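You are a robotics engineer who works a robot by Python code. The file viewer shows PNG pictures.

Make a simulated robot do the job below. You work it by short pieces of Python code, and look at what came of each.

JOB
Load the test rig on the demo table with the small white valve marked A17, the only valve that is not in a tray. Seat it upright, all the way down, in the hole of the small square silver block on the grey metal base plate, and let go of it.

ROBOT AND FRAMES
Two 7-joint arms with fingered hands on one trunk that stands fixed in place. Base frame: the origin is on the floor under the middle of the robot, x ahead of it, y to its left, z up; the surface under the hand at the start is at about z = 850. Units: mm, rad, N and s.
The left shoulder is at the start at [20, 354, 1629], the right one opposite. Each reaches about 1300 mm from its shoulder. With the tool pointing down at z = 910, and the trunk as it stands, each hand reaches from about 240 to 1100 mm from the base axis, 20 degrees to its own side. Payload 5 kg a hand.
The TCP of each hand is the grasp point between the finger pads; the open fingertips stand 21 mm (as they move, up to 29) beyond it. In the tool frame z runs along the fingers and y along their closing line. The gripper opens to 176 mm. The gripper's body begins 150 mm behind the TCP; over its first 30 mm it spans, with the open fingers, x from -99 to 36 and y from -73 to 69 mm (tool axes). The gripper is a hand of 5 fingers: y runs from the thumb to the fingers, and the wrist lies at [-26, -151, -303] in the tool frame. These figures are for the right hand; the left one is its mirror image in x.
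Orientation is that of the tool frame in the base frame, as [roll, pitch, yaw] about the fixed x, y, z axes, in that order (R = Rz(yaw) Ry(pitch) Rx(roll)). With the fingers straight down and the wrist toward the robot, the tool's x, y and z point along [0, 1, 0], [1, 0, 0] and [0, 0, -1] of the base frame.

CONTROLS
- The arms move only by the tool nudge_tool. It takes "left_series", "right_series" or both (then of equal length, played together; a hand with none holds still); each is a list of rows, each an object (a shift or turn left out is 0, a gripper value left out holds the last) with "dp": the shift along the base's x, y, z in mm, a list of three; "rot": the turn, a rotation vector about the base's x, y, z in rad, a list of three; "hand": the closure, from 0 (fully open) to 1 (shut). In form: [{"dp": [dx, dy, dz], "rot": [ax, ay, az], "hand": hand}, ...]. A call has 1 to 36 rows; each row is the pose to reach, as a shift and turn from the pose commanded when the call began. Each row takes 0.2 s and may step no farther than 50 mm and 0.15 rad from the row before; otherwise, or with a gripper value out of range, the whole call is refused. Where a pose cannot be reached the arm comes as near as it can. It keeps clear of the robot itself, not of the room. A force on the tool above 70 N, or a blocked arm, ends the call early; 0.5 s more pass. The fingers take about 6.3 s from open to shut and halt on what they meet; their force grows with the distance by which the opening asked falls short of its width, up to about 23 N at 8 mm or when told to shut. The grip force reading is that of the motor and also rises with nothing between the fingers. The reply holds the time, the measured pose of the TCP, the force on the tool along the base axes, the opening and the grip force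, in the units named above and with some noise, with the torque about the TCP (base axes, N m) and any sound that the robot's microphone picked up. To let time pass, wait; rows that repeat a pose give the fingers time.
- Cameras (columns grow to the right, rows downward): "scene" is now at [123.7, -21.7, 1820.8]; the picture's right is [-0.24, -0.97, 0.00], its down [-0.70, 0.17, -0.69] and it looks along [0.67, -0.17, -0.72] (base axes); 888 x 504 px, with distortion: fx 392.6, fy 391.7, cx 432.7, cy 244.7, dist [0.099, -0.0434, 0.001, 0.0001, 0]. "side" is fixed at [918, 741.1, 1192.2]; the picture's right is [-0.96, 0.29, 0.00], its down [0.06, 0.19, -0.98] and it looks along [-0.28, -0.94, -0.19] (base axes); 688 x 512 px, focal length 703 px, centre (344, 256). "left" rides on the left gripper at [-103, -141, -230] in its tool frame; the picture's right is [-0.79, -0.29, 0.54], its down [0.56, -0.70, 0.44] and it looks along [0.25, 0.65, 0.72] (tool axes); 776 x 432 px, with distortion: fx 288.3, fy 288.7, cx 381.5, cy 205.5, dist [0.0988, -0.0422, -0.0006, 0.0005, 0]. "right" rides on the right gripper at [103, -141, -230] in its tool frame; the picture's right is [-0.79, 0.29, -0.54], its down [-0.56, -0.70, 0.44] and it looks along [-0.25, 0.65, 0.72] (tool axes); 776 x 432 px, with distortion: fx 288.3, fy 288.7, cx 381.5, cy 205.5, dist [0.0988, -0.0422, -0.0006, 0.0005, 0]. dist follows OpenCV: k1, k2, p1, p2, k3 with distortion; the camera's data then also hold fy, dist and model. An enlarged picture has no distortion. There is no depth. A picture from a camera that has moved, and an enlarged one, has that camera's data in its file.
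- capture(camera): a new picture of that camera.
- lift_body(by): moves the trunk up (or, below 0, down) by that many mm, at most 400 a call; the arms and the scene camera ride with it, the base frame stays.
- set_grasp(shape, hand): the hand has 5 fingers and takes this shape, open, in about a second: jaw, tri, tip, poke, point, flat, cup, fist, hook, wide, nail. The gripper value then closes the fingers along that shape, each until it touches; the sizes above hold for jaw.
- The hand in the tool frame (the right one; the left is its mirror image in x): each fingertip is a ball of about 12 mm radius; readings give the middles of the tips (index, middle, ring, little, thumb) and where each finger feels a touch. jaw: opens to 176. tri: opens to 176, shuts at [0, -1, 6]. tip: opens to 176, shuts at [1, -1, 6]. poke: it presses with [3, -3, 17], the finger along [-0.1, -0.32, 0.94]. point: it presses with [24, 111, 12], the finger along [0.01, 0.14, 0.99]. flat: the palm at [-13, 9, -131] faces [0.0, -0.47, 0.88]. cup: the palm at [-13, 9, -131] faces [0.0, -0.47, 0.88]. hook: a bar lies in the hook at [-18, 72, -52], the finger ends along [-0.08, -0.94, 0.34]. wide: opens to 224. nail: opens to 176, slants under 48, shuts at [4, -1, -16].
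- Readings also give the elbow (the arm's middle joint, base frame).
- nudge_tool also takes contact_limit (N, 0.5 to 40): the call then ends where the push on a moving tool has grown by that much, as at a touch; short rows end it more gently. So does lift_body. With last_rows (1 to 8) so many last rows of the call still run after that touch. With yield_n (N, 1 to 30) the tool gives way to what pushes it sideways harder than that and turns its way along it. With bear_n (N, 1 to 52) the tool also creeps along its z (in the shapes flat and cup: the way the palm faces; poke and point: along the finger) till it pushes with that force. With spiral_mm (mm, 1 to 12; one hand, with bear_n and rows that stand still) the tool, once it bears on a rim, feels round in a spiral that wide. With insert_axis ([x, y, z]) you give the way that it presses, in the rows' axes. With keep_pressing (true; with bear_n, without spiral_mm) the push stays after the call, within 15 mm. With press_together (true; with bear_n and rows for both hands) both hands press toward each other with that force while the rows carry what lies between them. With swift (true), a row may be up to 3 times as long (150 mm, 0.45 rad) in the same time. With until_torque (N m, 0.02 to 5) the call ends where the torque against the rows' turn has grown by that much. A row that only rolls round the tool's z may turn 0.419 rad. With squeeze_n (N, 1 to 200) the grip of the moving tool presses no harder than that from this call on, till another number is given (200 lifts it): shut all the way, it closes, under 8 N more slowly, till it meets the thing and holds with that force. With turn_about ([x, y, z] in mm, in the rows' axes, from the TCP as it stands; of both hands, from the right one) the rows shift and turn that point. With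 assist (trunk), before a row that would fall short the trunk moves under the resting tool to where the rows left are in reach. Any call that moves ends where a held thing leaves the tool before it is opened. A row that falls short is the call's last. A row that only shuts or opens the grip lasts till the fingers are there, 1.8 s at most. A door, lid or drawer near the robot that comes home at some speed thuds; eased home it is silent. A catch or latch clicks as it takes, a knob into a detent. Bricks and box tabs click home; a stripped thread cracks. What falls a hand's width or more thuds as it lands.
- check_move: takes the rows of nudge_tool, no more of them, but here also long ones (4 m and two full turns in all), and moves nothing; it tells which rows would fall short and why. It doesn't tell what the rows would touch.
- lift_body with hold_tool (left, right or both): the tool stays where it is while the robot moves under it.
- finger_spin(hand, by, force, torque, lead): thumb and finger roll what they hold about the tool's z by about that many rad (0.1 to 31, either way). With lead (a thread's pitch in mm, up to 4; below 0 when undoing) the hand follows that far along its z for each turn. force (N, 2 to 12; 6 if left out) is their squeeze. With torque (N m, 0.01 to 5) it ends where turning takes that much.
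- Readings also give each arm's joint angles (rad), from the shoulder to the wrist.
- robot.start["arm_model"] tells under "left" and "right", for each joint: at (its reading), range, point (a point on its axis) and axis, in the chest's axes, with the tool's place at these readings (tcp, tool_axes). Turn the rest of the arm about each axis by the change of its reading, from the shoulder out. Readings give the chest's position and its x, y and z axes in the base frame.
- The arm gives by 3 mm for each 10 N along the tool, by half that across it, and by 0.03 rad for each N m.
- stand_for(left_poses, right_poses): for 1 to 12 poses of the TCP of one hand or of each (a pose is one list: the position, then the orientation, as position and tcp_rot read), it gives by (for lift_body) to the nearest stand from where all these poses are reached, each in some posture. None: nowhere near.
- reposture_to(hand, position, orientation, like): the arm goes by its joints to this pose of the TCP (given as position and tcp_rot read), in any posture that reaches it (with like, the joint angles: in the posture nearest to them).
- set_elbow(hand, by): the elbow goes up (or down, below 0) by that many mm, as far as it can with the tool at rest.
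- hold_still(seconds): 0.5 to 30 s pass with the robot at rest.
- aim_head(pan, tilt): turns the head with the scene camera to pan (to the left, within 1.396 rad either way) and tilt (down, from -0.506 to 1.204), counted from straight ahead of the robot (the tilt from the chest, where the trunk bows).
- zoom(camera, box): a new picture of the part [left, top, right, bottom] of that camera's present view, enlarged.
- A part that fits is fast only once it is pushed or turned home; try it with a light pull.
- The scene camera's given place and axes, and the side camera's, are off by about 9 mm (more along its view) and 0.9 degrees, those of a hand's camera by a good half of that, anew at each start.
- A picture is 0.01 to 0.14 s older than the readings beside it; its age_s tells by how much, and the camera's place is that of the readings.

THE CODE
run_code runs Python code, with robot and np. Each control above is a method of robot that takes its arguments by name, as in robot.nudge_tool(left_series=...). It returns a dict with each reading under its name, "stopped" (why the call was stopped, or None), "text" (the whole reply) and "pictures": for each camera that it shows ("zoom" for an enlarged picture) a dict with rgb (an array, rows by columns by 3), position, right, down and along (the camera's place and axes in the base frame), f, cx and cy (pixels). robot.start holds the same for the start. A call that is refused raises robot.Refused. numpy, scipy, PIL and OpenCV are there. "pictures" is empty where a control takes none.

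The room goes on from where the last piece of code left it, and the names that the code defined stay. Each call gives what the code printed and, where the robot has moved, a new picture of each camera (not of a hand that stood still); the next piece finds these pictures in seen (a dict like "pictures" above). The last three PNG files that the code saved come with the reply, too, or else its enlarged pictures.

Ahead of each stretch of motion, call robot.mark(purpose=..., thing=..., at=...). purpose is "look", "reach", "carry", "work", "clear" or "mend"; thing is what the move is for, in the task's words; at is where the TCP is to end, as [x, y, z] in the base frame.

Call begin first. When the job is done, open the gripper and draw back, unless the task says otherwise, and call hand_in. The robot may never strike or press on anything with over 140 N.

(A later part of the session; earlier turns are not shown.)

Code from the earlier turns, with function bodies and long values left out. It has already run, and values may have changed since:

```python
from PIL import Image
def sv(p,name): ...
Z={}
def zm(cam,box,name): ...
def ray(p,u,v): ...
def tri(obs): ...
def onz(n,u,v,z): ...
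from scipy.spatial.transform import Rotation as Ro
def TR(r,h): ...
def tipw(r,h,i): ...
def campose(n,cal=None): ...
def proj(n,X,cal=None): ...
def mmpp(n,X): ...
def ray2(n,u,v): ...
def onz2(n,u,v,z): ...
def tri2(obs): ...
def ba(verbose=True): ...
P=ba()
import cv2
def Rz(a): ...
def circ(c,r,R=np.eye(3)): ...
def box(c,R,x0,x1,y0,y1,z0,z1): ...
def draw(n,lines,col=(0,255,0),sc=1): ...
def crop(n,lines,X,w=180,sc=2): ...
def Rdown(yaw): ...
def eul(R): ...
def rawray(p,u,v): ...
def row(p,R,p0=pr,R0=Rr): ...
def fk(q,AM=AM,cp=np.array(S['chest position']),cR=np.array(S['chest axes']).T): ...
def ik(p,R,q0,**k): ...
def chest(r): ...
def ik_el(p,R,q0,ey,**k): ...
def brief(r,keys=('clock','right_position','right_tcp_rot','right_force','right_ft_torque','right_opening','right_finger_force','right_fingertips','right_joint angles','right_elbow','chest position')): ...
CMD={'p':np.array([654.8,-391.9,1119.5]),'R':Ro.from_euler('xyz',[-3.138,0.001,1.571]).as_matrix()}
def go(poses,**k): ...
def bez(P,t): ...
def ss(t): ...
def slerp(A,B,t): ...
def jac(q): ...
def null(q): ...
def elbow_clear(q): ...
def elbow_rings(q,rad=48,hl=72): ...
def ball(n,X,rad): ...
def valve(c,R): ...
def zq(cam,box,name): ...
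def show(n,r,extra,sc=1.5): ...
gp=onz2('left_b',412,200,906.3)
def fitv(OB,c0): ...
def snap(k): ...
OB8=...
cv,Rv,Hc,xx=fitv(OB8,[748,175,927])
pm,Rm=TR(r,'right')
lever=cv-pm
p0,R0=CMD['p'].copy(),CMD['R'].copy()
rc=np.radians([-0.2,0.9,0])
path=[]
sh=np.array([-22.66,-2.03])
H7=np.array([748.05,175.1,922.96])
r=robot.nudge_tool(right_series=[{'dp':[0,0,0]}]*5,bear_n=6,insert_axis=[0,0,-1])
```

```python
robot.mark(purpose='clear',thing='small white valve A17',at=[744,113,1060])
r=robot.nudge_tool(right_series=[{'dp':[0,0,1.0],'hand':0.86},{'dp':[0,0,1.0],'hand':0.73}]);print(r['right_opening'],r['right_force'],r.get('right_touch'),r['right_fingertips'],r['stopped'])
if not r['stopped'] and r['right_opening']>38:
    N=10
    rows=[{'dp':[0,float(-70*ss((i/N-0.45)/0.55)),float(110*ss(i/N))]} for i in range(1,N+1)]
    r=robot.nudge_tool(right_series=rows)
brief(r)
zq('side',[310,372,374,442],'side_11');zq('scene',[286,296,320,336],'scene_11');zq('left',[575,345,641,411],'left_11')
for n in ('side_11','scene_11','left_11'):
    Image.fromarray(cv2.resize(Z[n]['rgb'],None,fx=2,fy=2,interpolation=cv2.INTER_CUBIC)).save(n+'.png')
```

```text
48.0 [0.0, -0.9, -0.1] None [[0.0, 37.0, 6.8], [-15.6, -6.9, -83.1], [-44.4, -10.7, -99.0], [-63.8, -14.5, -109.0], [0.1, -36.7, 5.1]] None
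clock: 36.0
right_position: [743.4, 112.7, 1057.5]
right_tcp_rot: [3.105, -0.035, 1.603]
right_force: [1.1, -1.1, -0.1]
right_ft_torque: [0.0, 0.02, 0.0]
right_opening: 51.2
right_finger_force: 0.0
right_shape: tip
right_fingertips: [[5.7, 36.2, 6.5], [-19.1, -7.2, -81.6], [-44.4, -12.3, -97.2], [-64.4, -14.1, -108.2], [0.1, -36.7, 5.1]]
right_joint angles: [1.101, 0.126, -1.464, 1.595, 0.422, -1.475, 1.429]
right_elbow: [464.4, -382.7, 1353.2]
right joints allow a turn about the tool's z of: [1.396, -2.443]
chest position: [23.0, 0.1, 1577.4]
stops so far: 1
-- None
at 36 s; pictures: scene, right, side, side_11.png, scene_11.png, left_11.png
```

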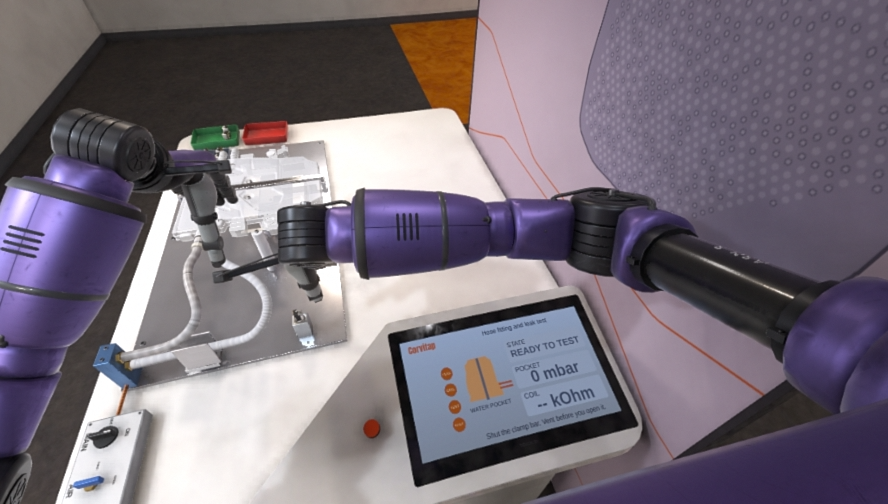

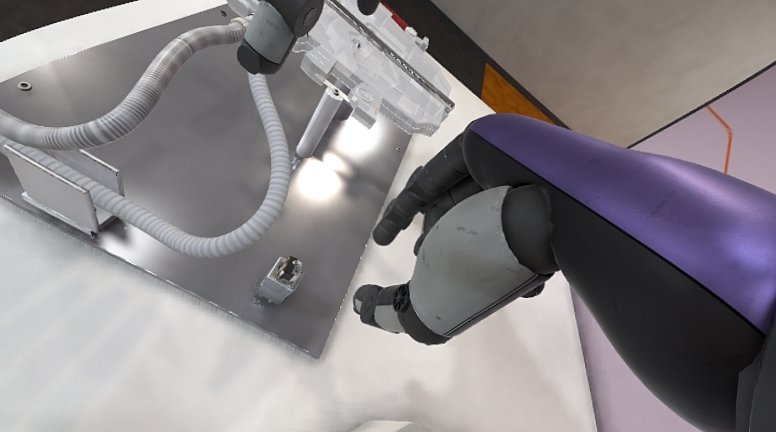

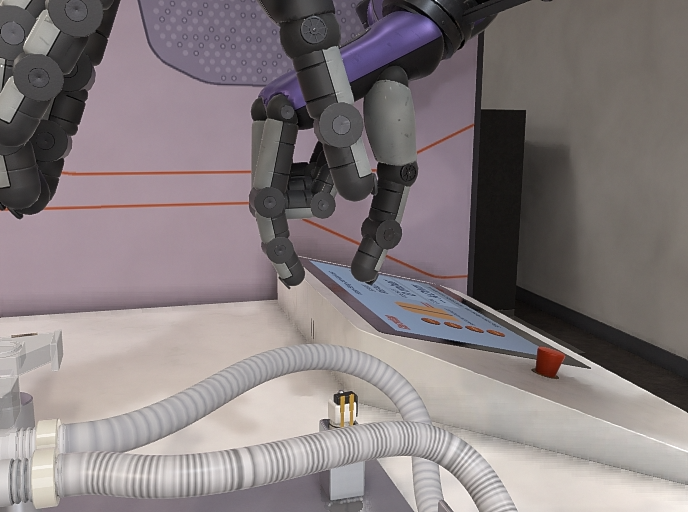

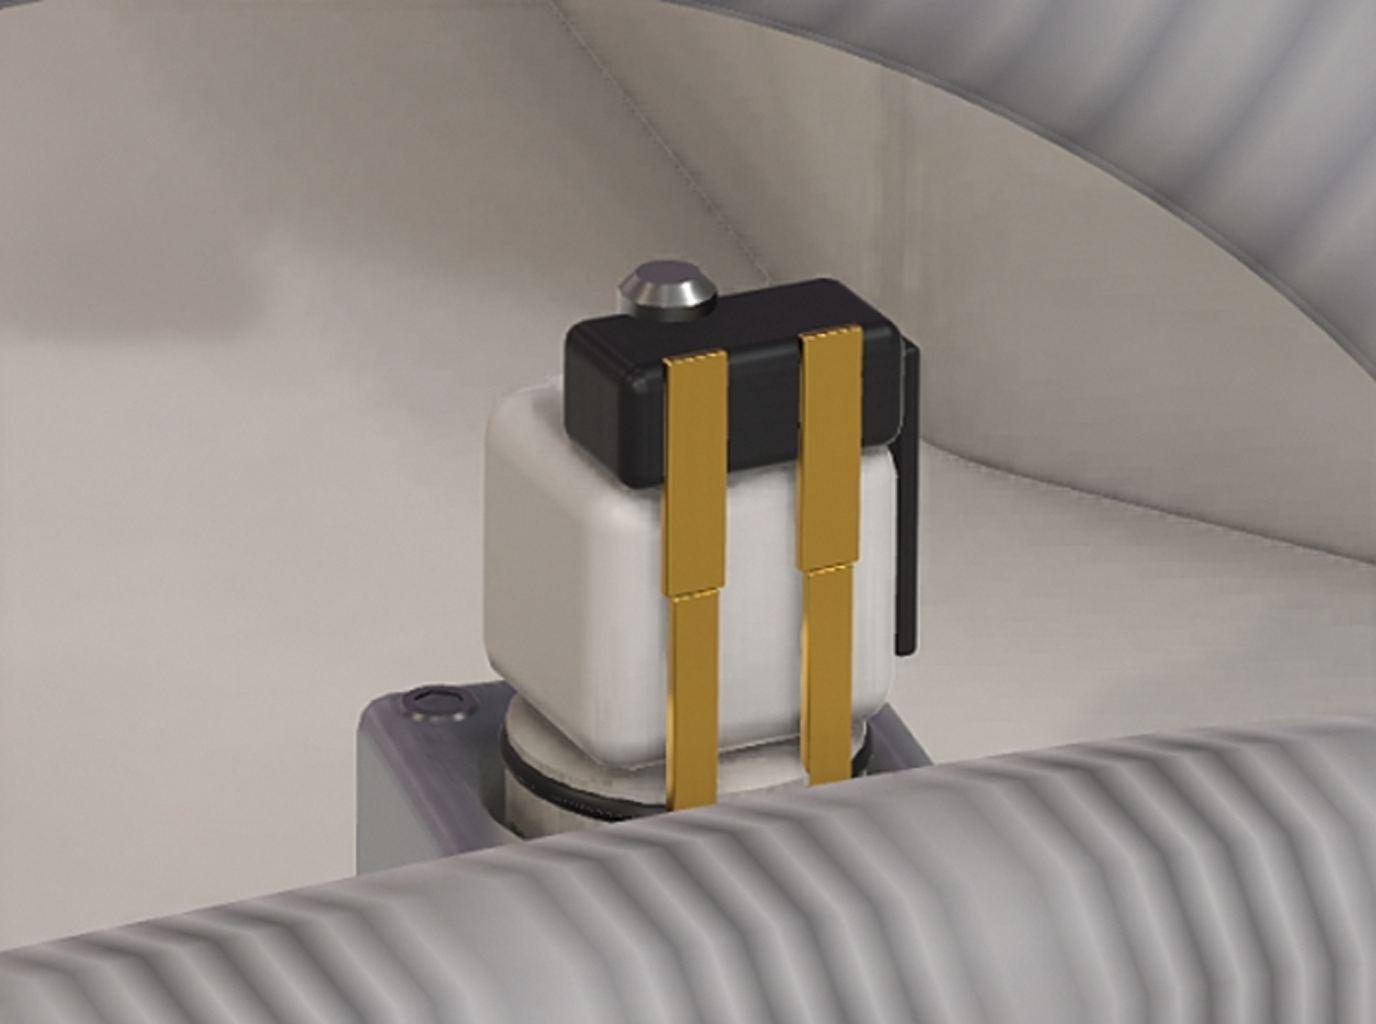

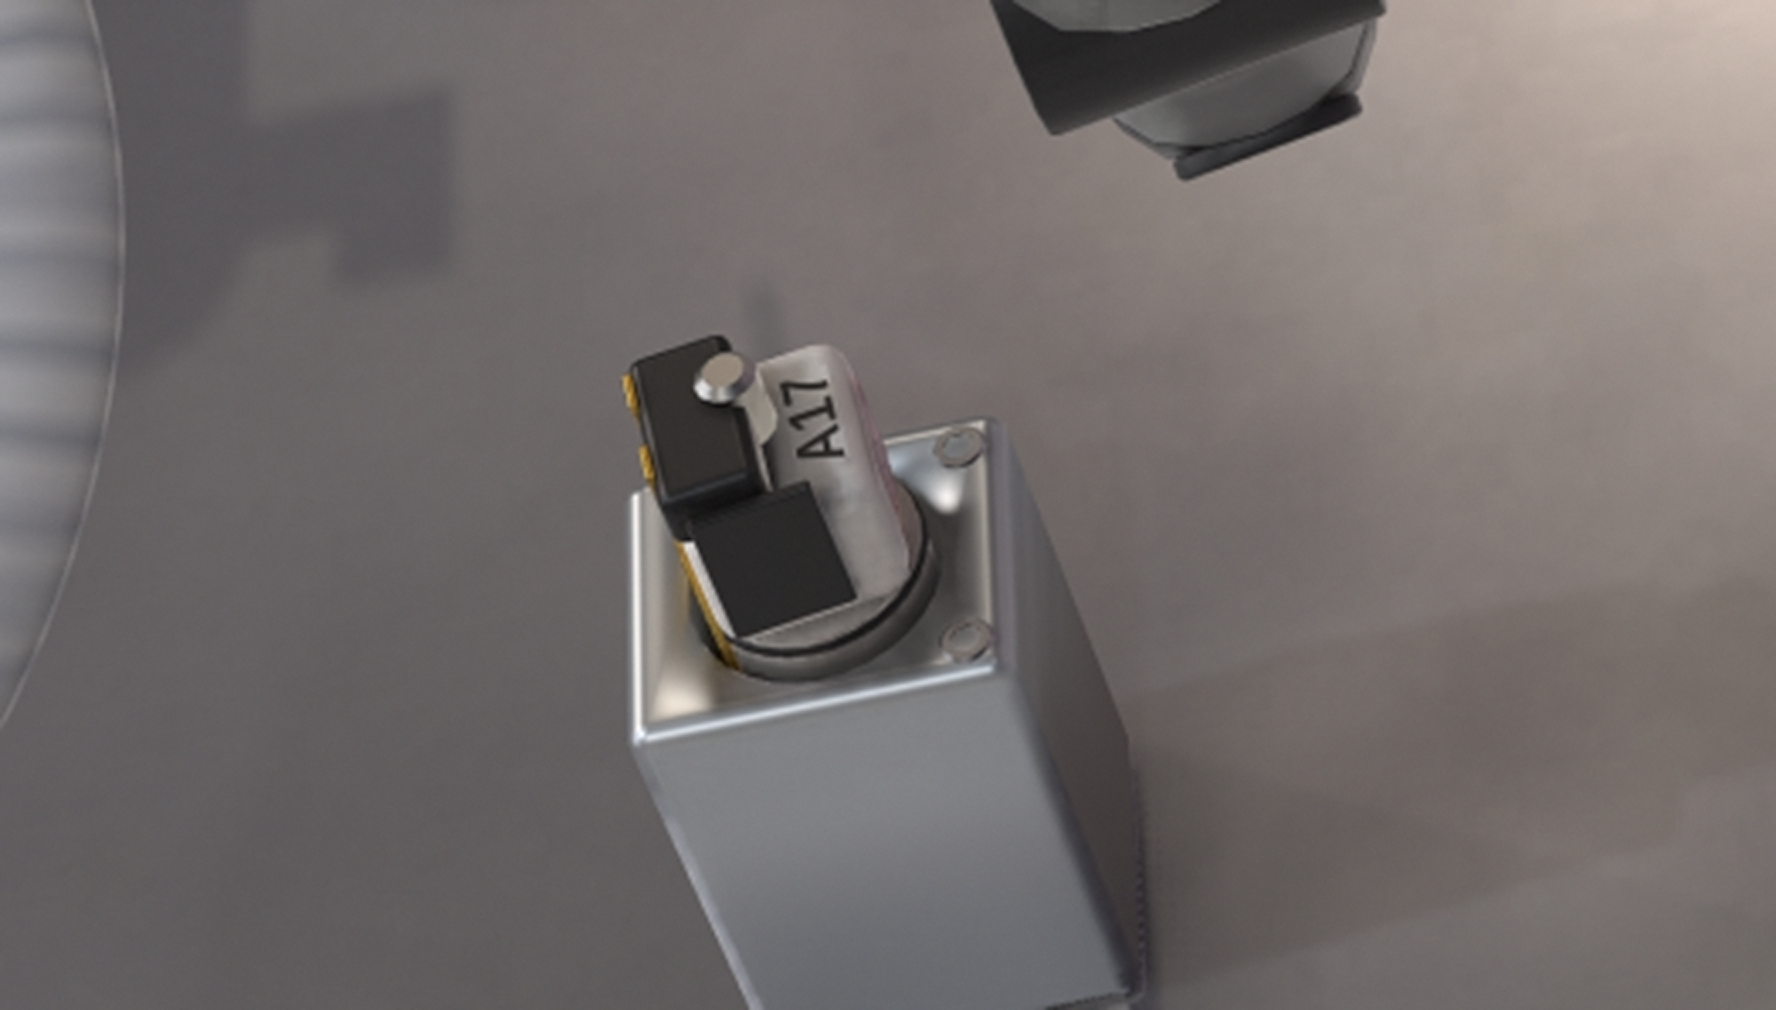

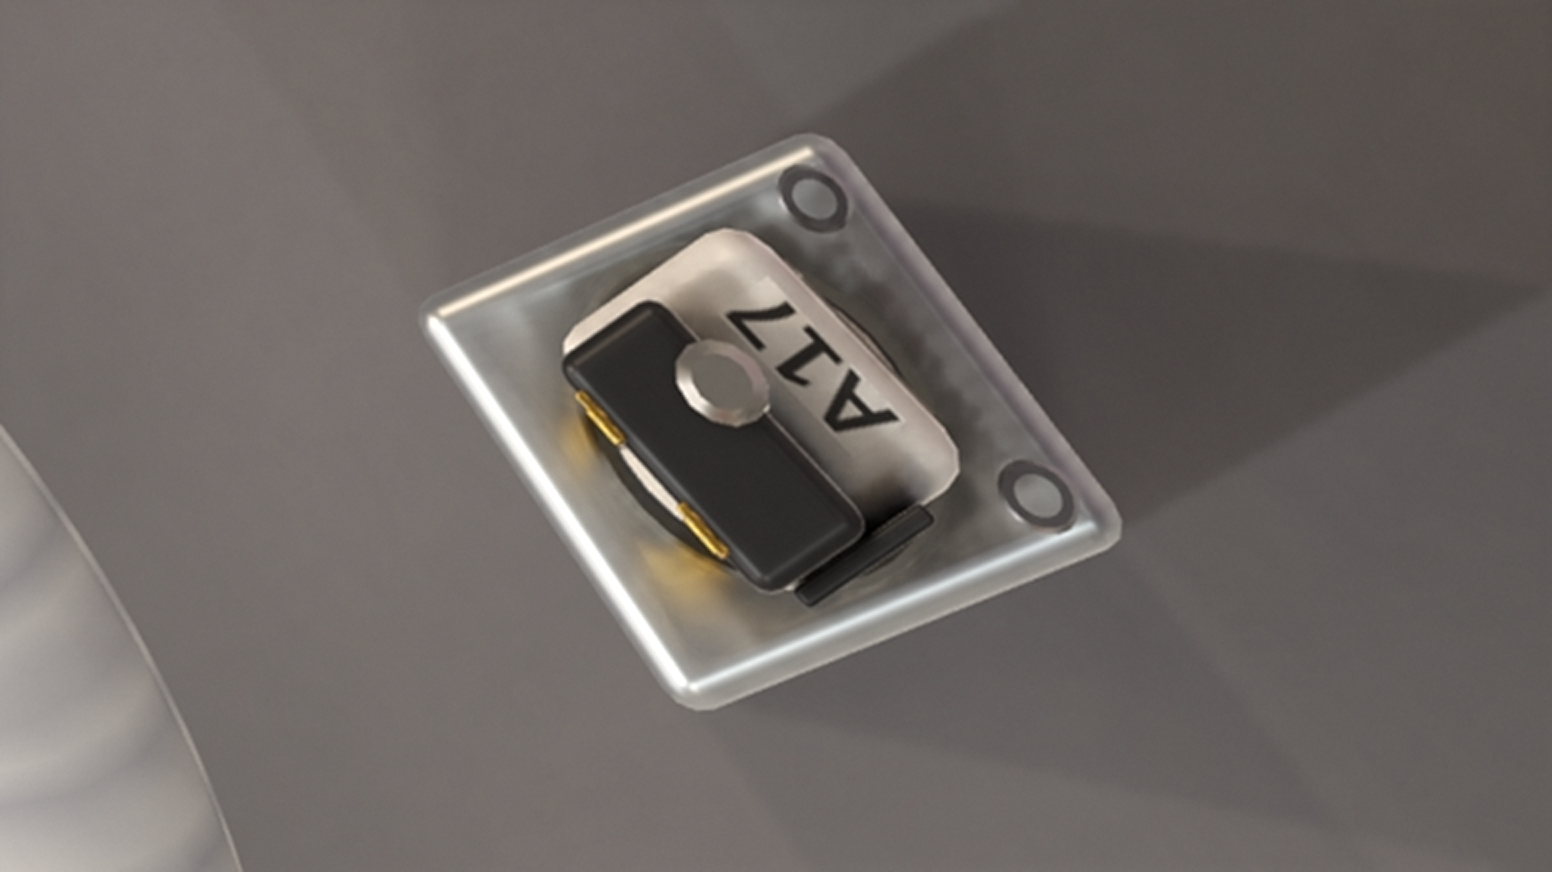

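```python
k=tri2([('side_11',668/2,272/2),('scene_11',726/2,369/2),('left_11',724/2,378/2)]);s=tri2([('side_11',437/2,699/2),('scene_11',958/2,445/2),('left_11',812/2,197/2)]);s1=tri2([('side_11',696/2,355/2),('scene_11',629/2,390/2),('left_11',600/2,418/2)])
print('knob',k,'screw',s,'strip',s1,'white foot below rim',s[0][2]-(s1[0][2]-47.5))
print('table by valve shadow',tri2([('scene_v',765,350),('right_v',554,366)]),tri2([('scene_v',765,350),('right_v',554,366),('side_v',635,203)]))
a=Z['side_7']['rgb'][360:440,230:450];b=Z['side_v']['rgb'][360:440,225:445]
Image.fromarray(cv2.resize(np.vstack([a,b]),None,fx=5,fy=5,interpolation=cv2.INTER_CUBIC)).save('foot.png')
sv(zq('scene',[40,280,660,504],'scene_12'),'scene_12.png')
```

```text
knob (array([749.3, 175.7, 956.3]), [0.1, 0.1, 0.2]) screw (array([759.5, 160.7, 923.4]), [0.1, 0.1, 0.2]) strip (array([750.2, 185.3, 954.9]), [0.2, 0.2, 0.3]) white foot below rim 16.0
table by valve shadow (array([ 835.7, -315.6, 1026.5]), [15.7, 15.7]) (array([ 964.9, -346.9,  873.3]), [23.7, 30.0, 14.4])
at 36 s; pictures: foot.png, scene_12.png
```

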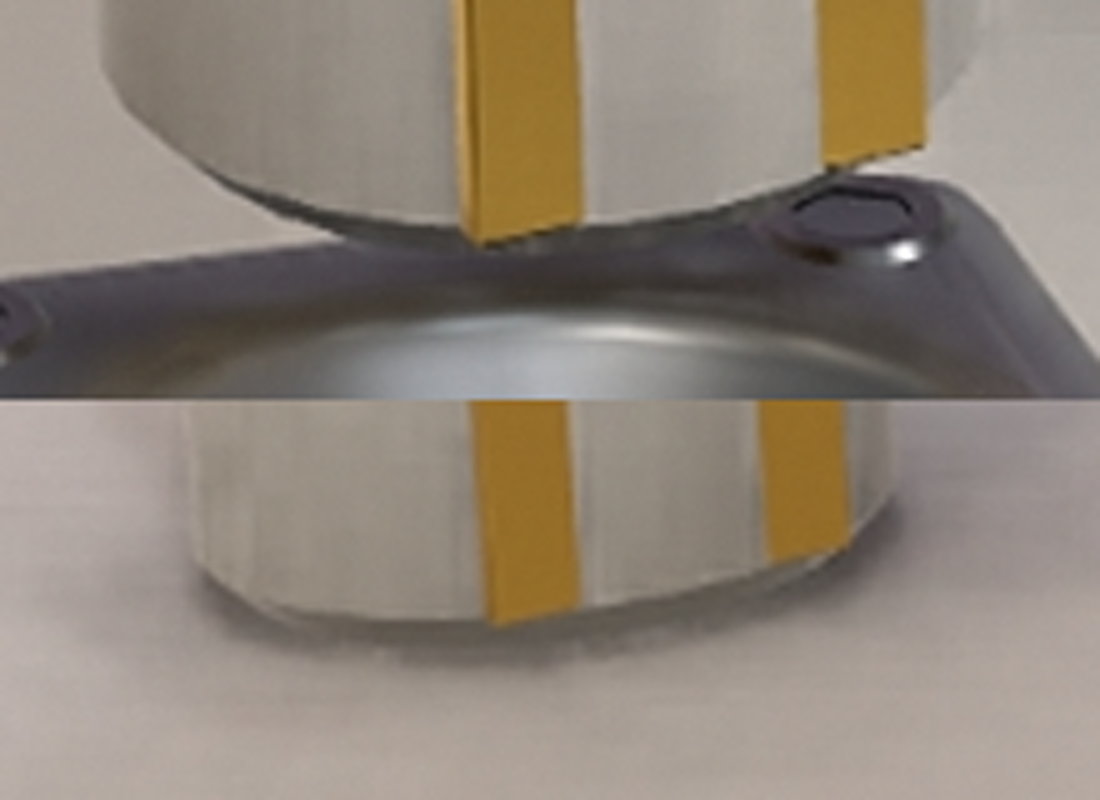

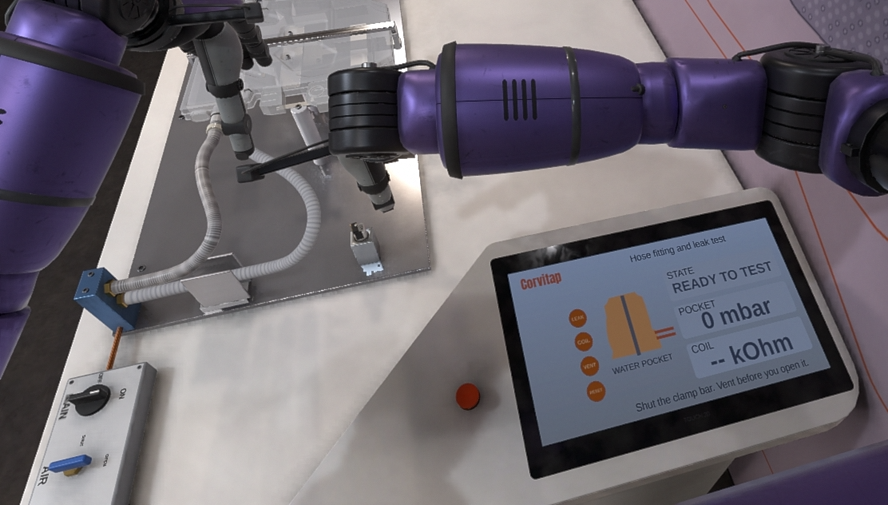

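Request:
hand_in()

```text
Handed in.
```

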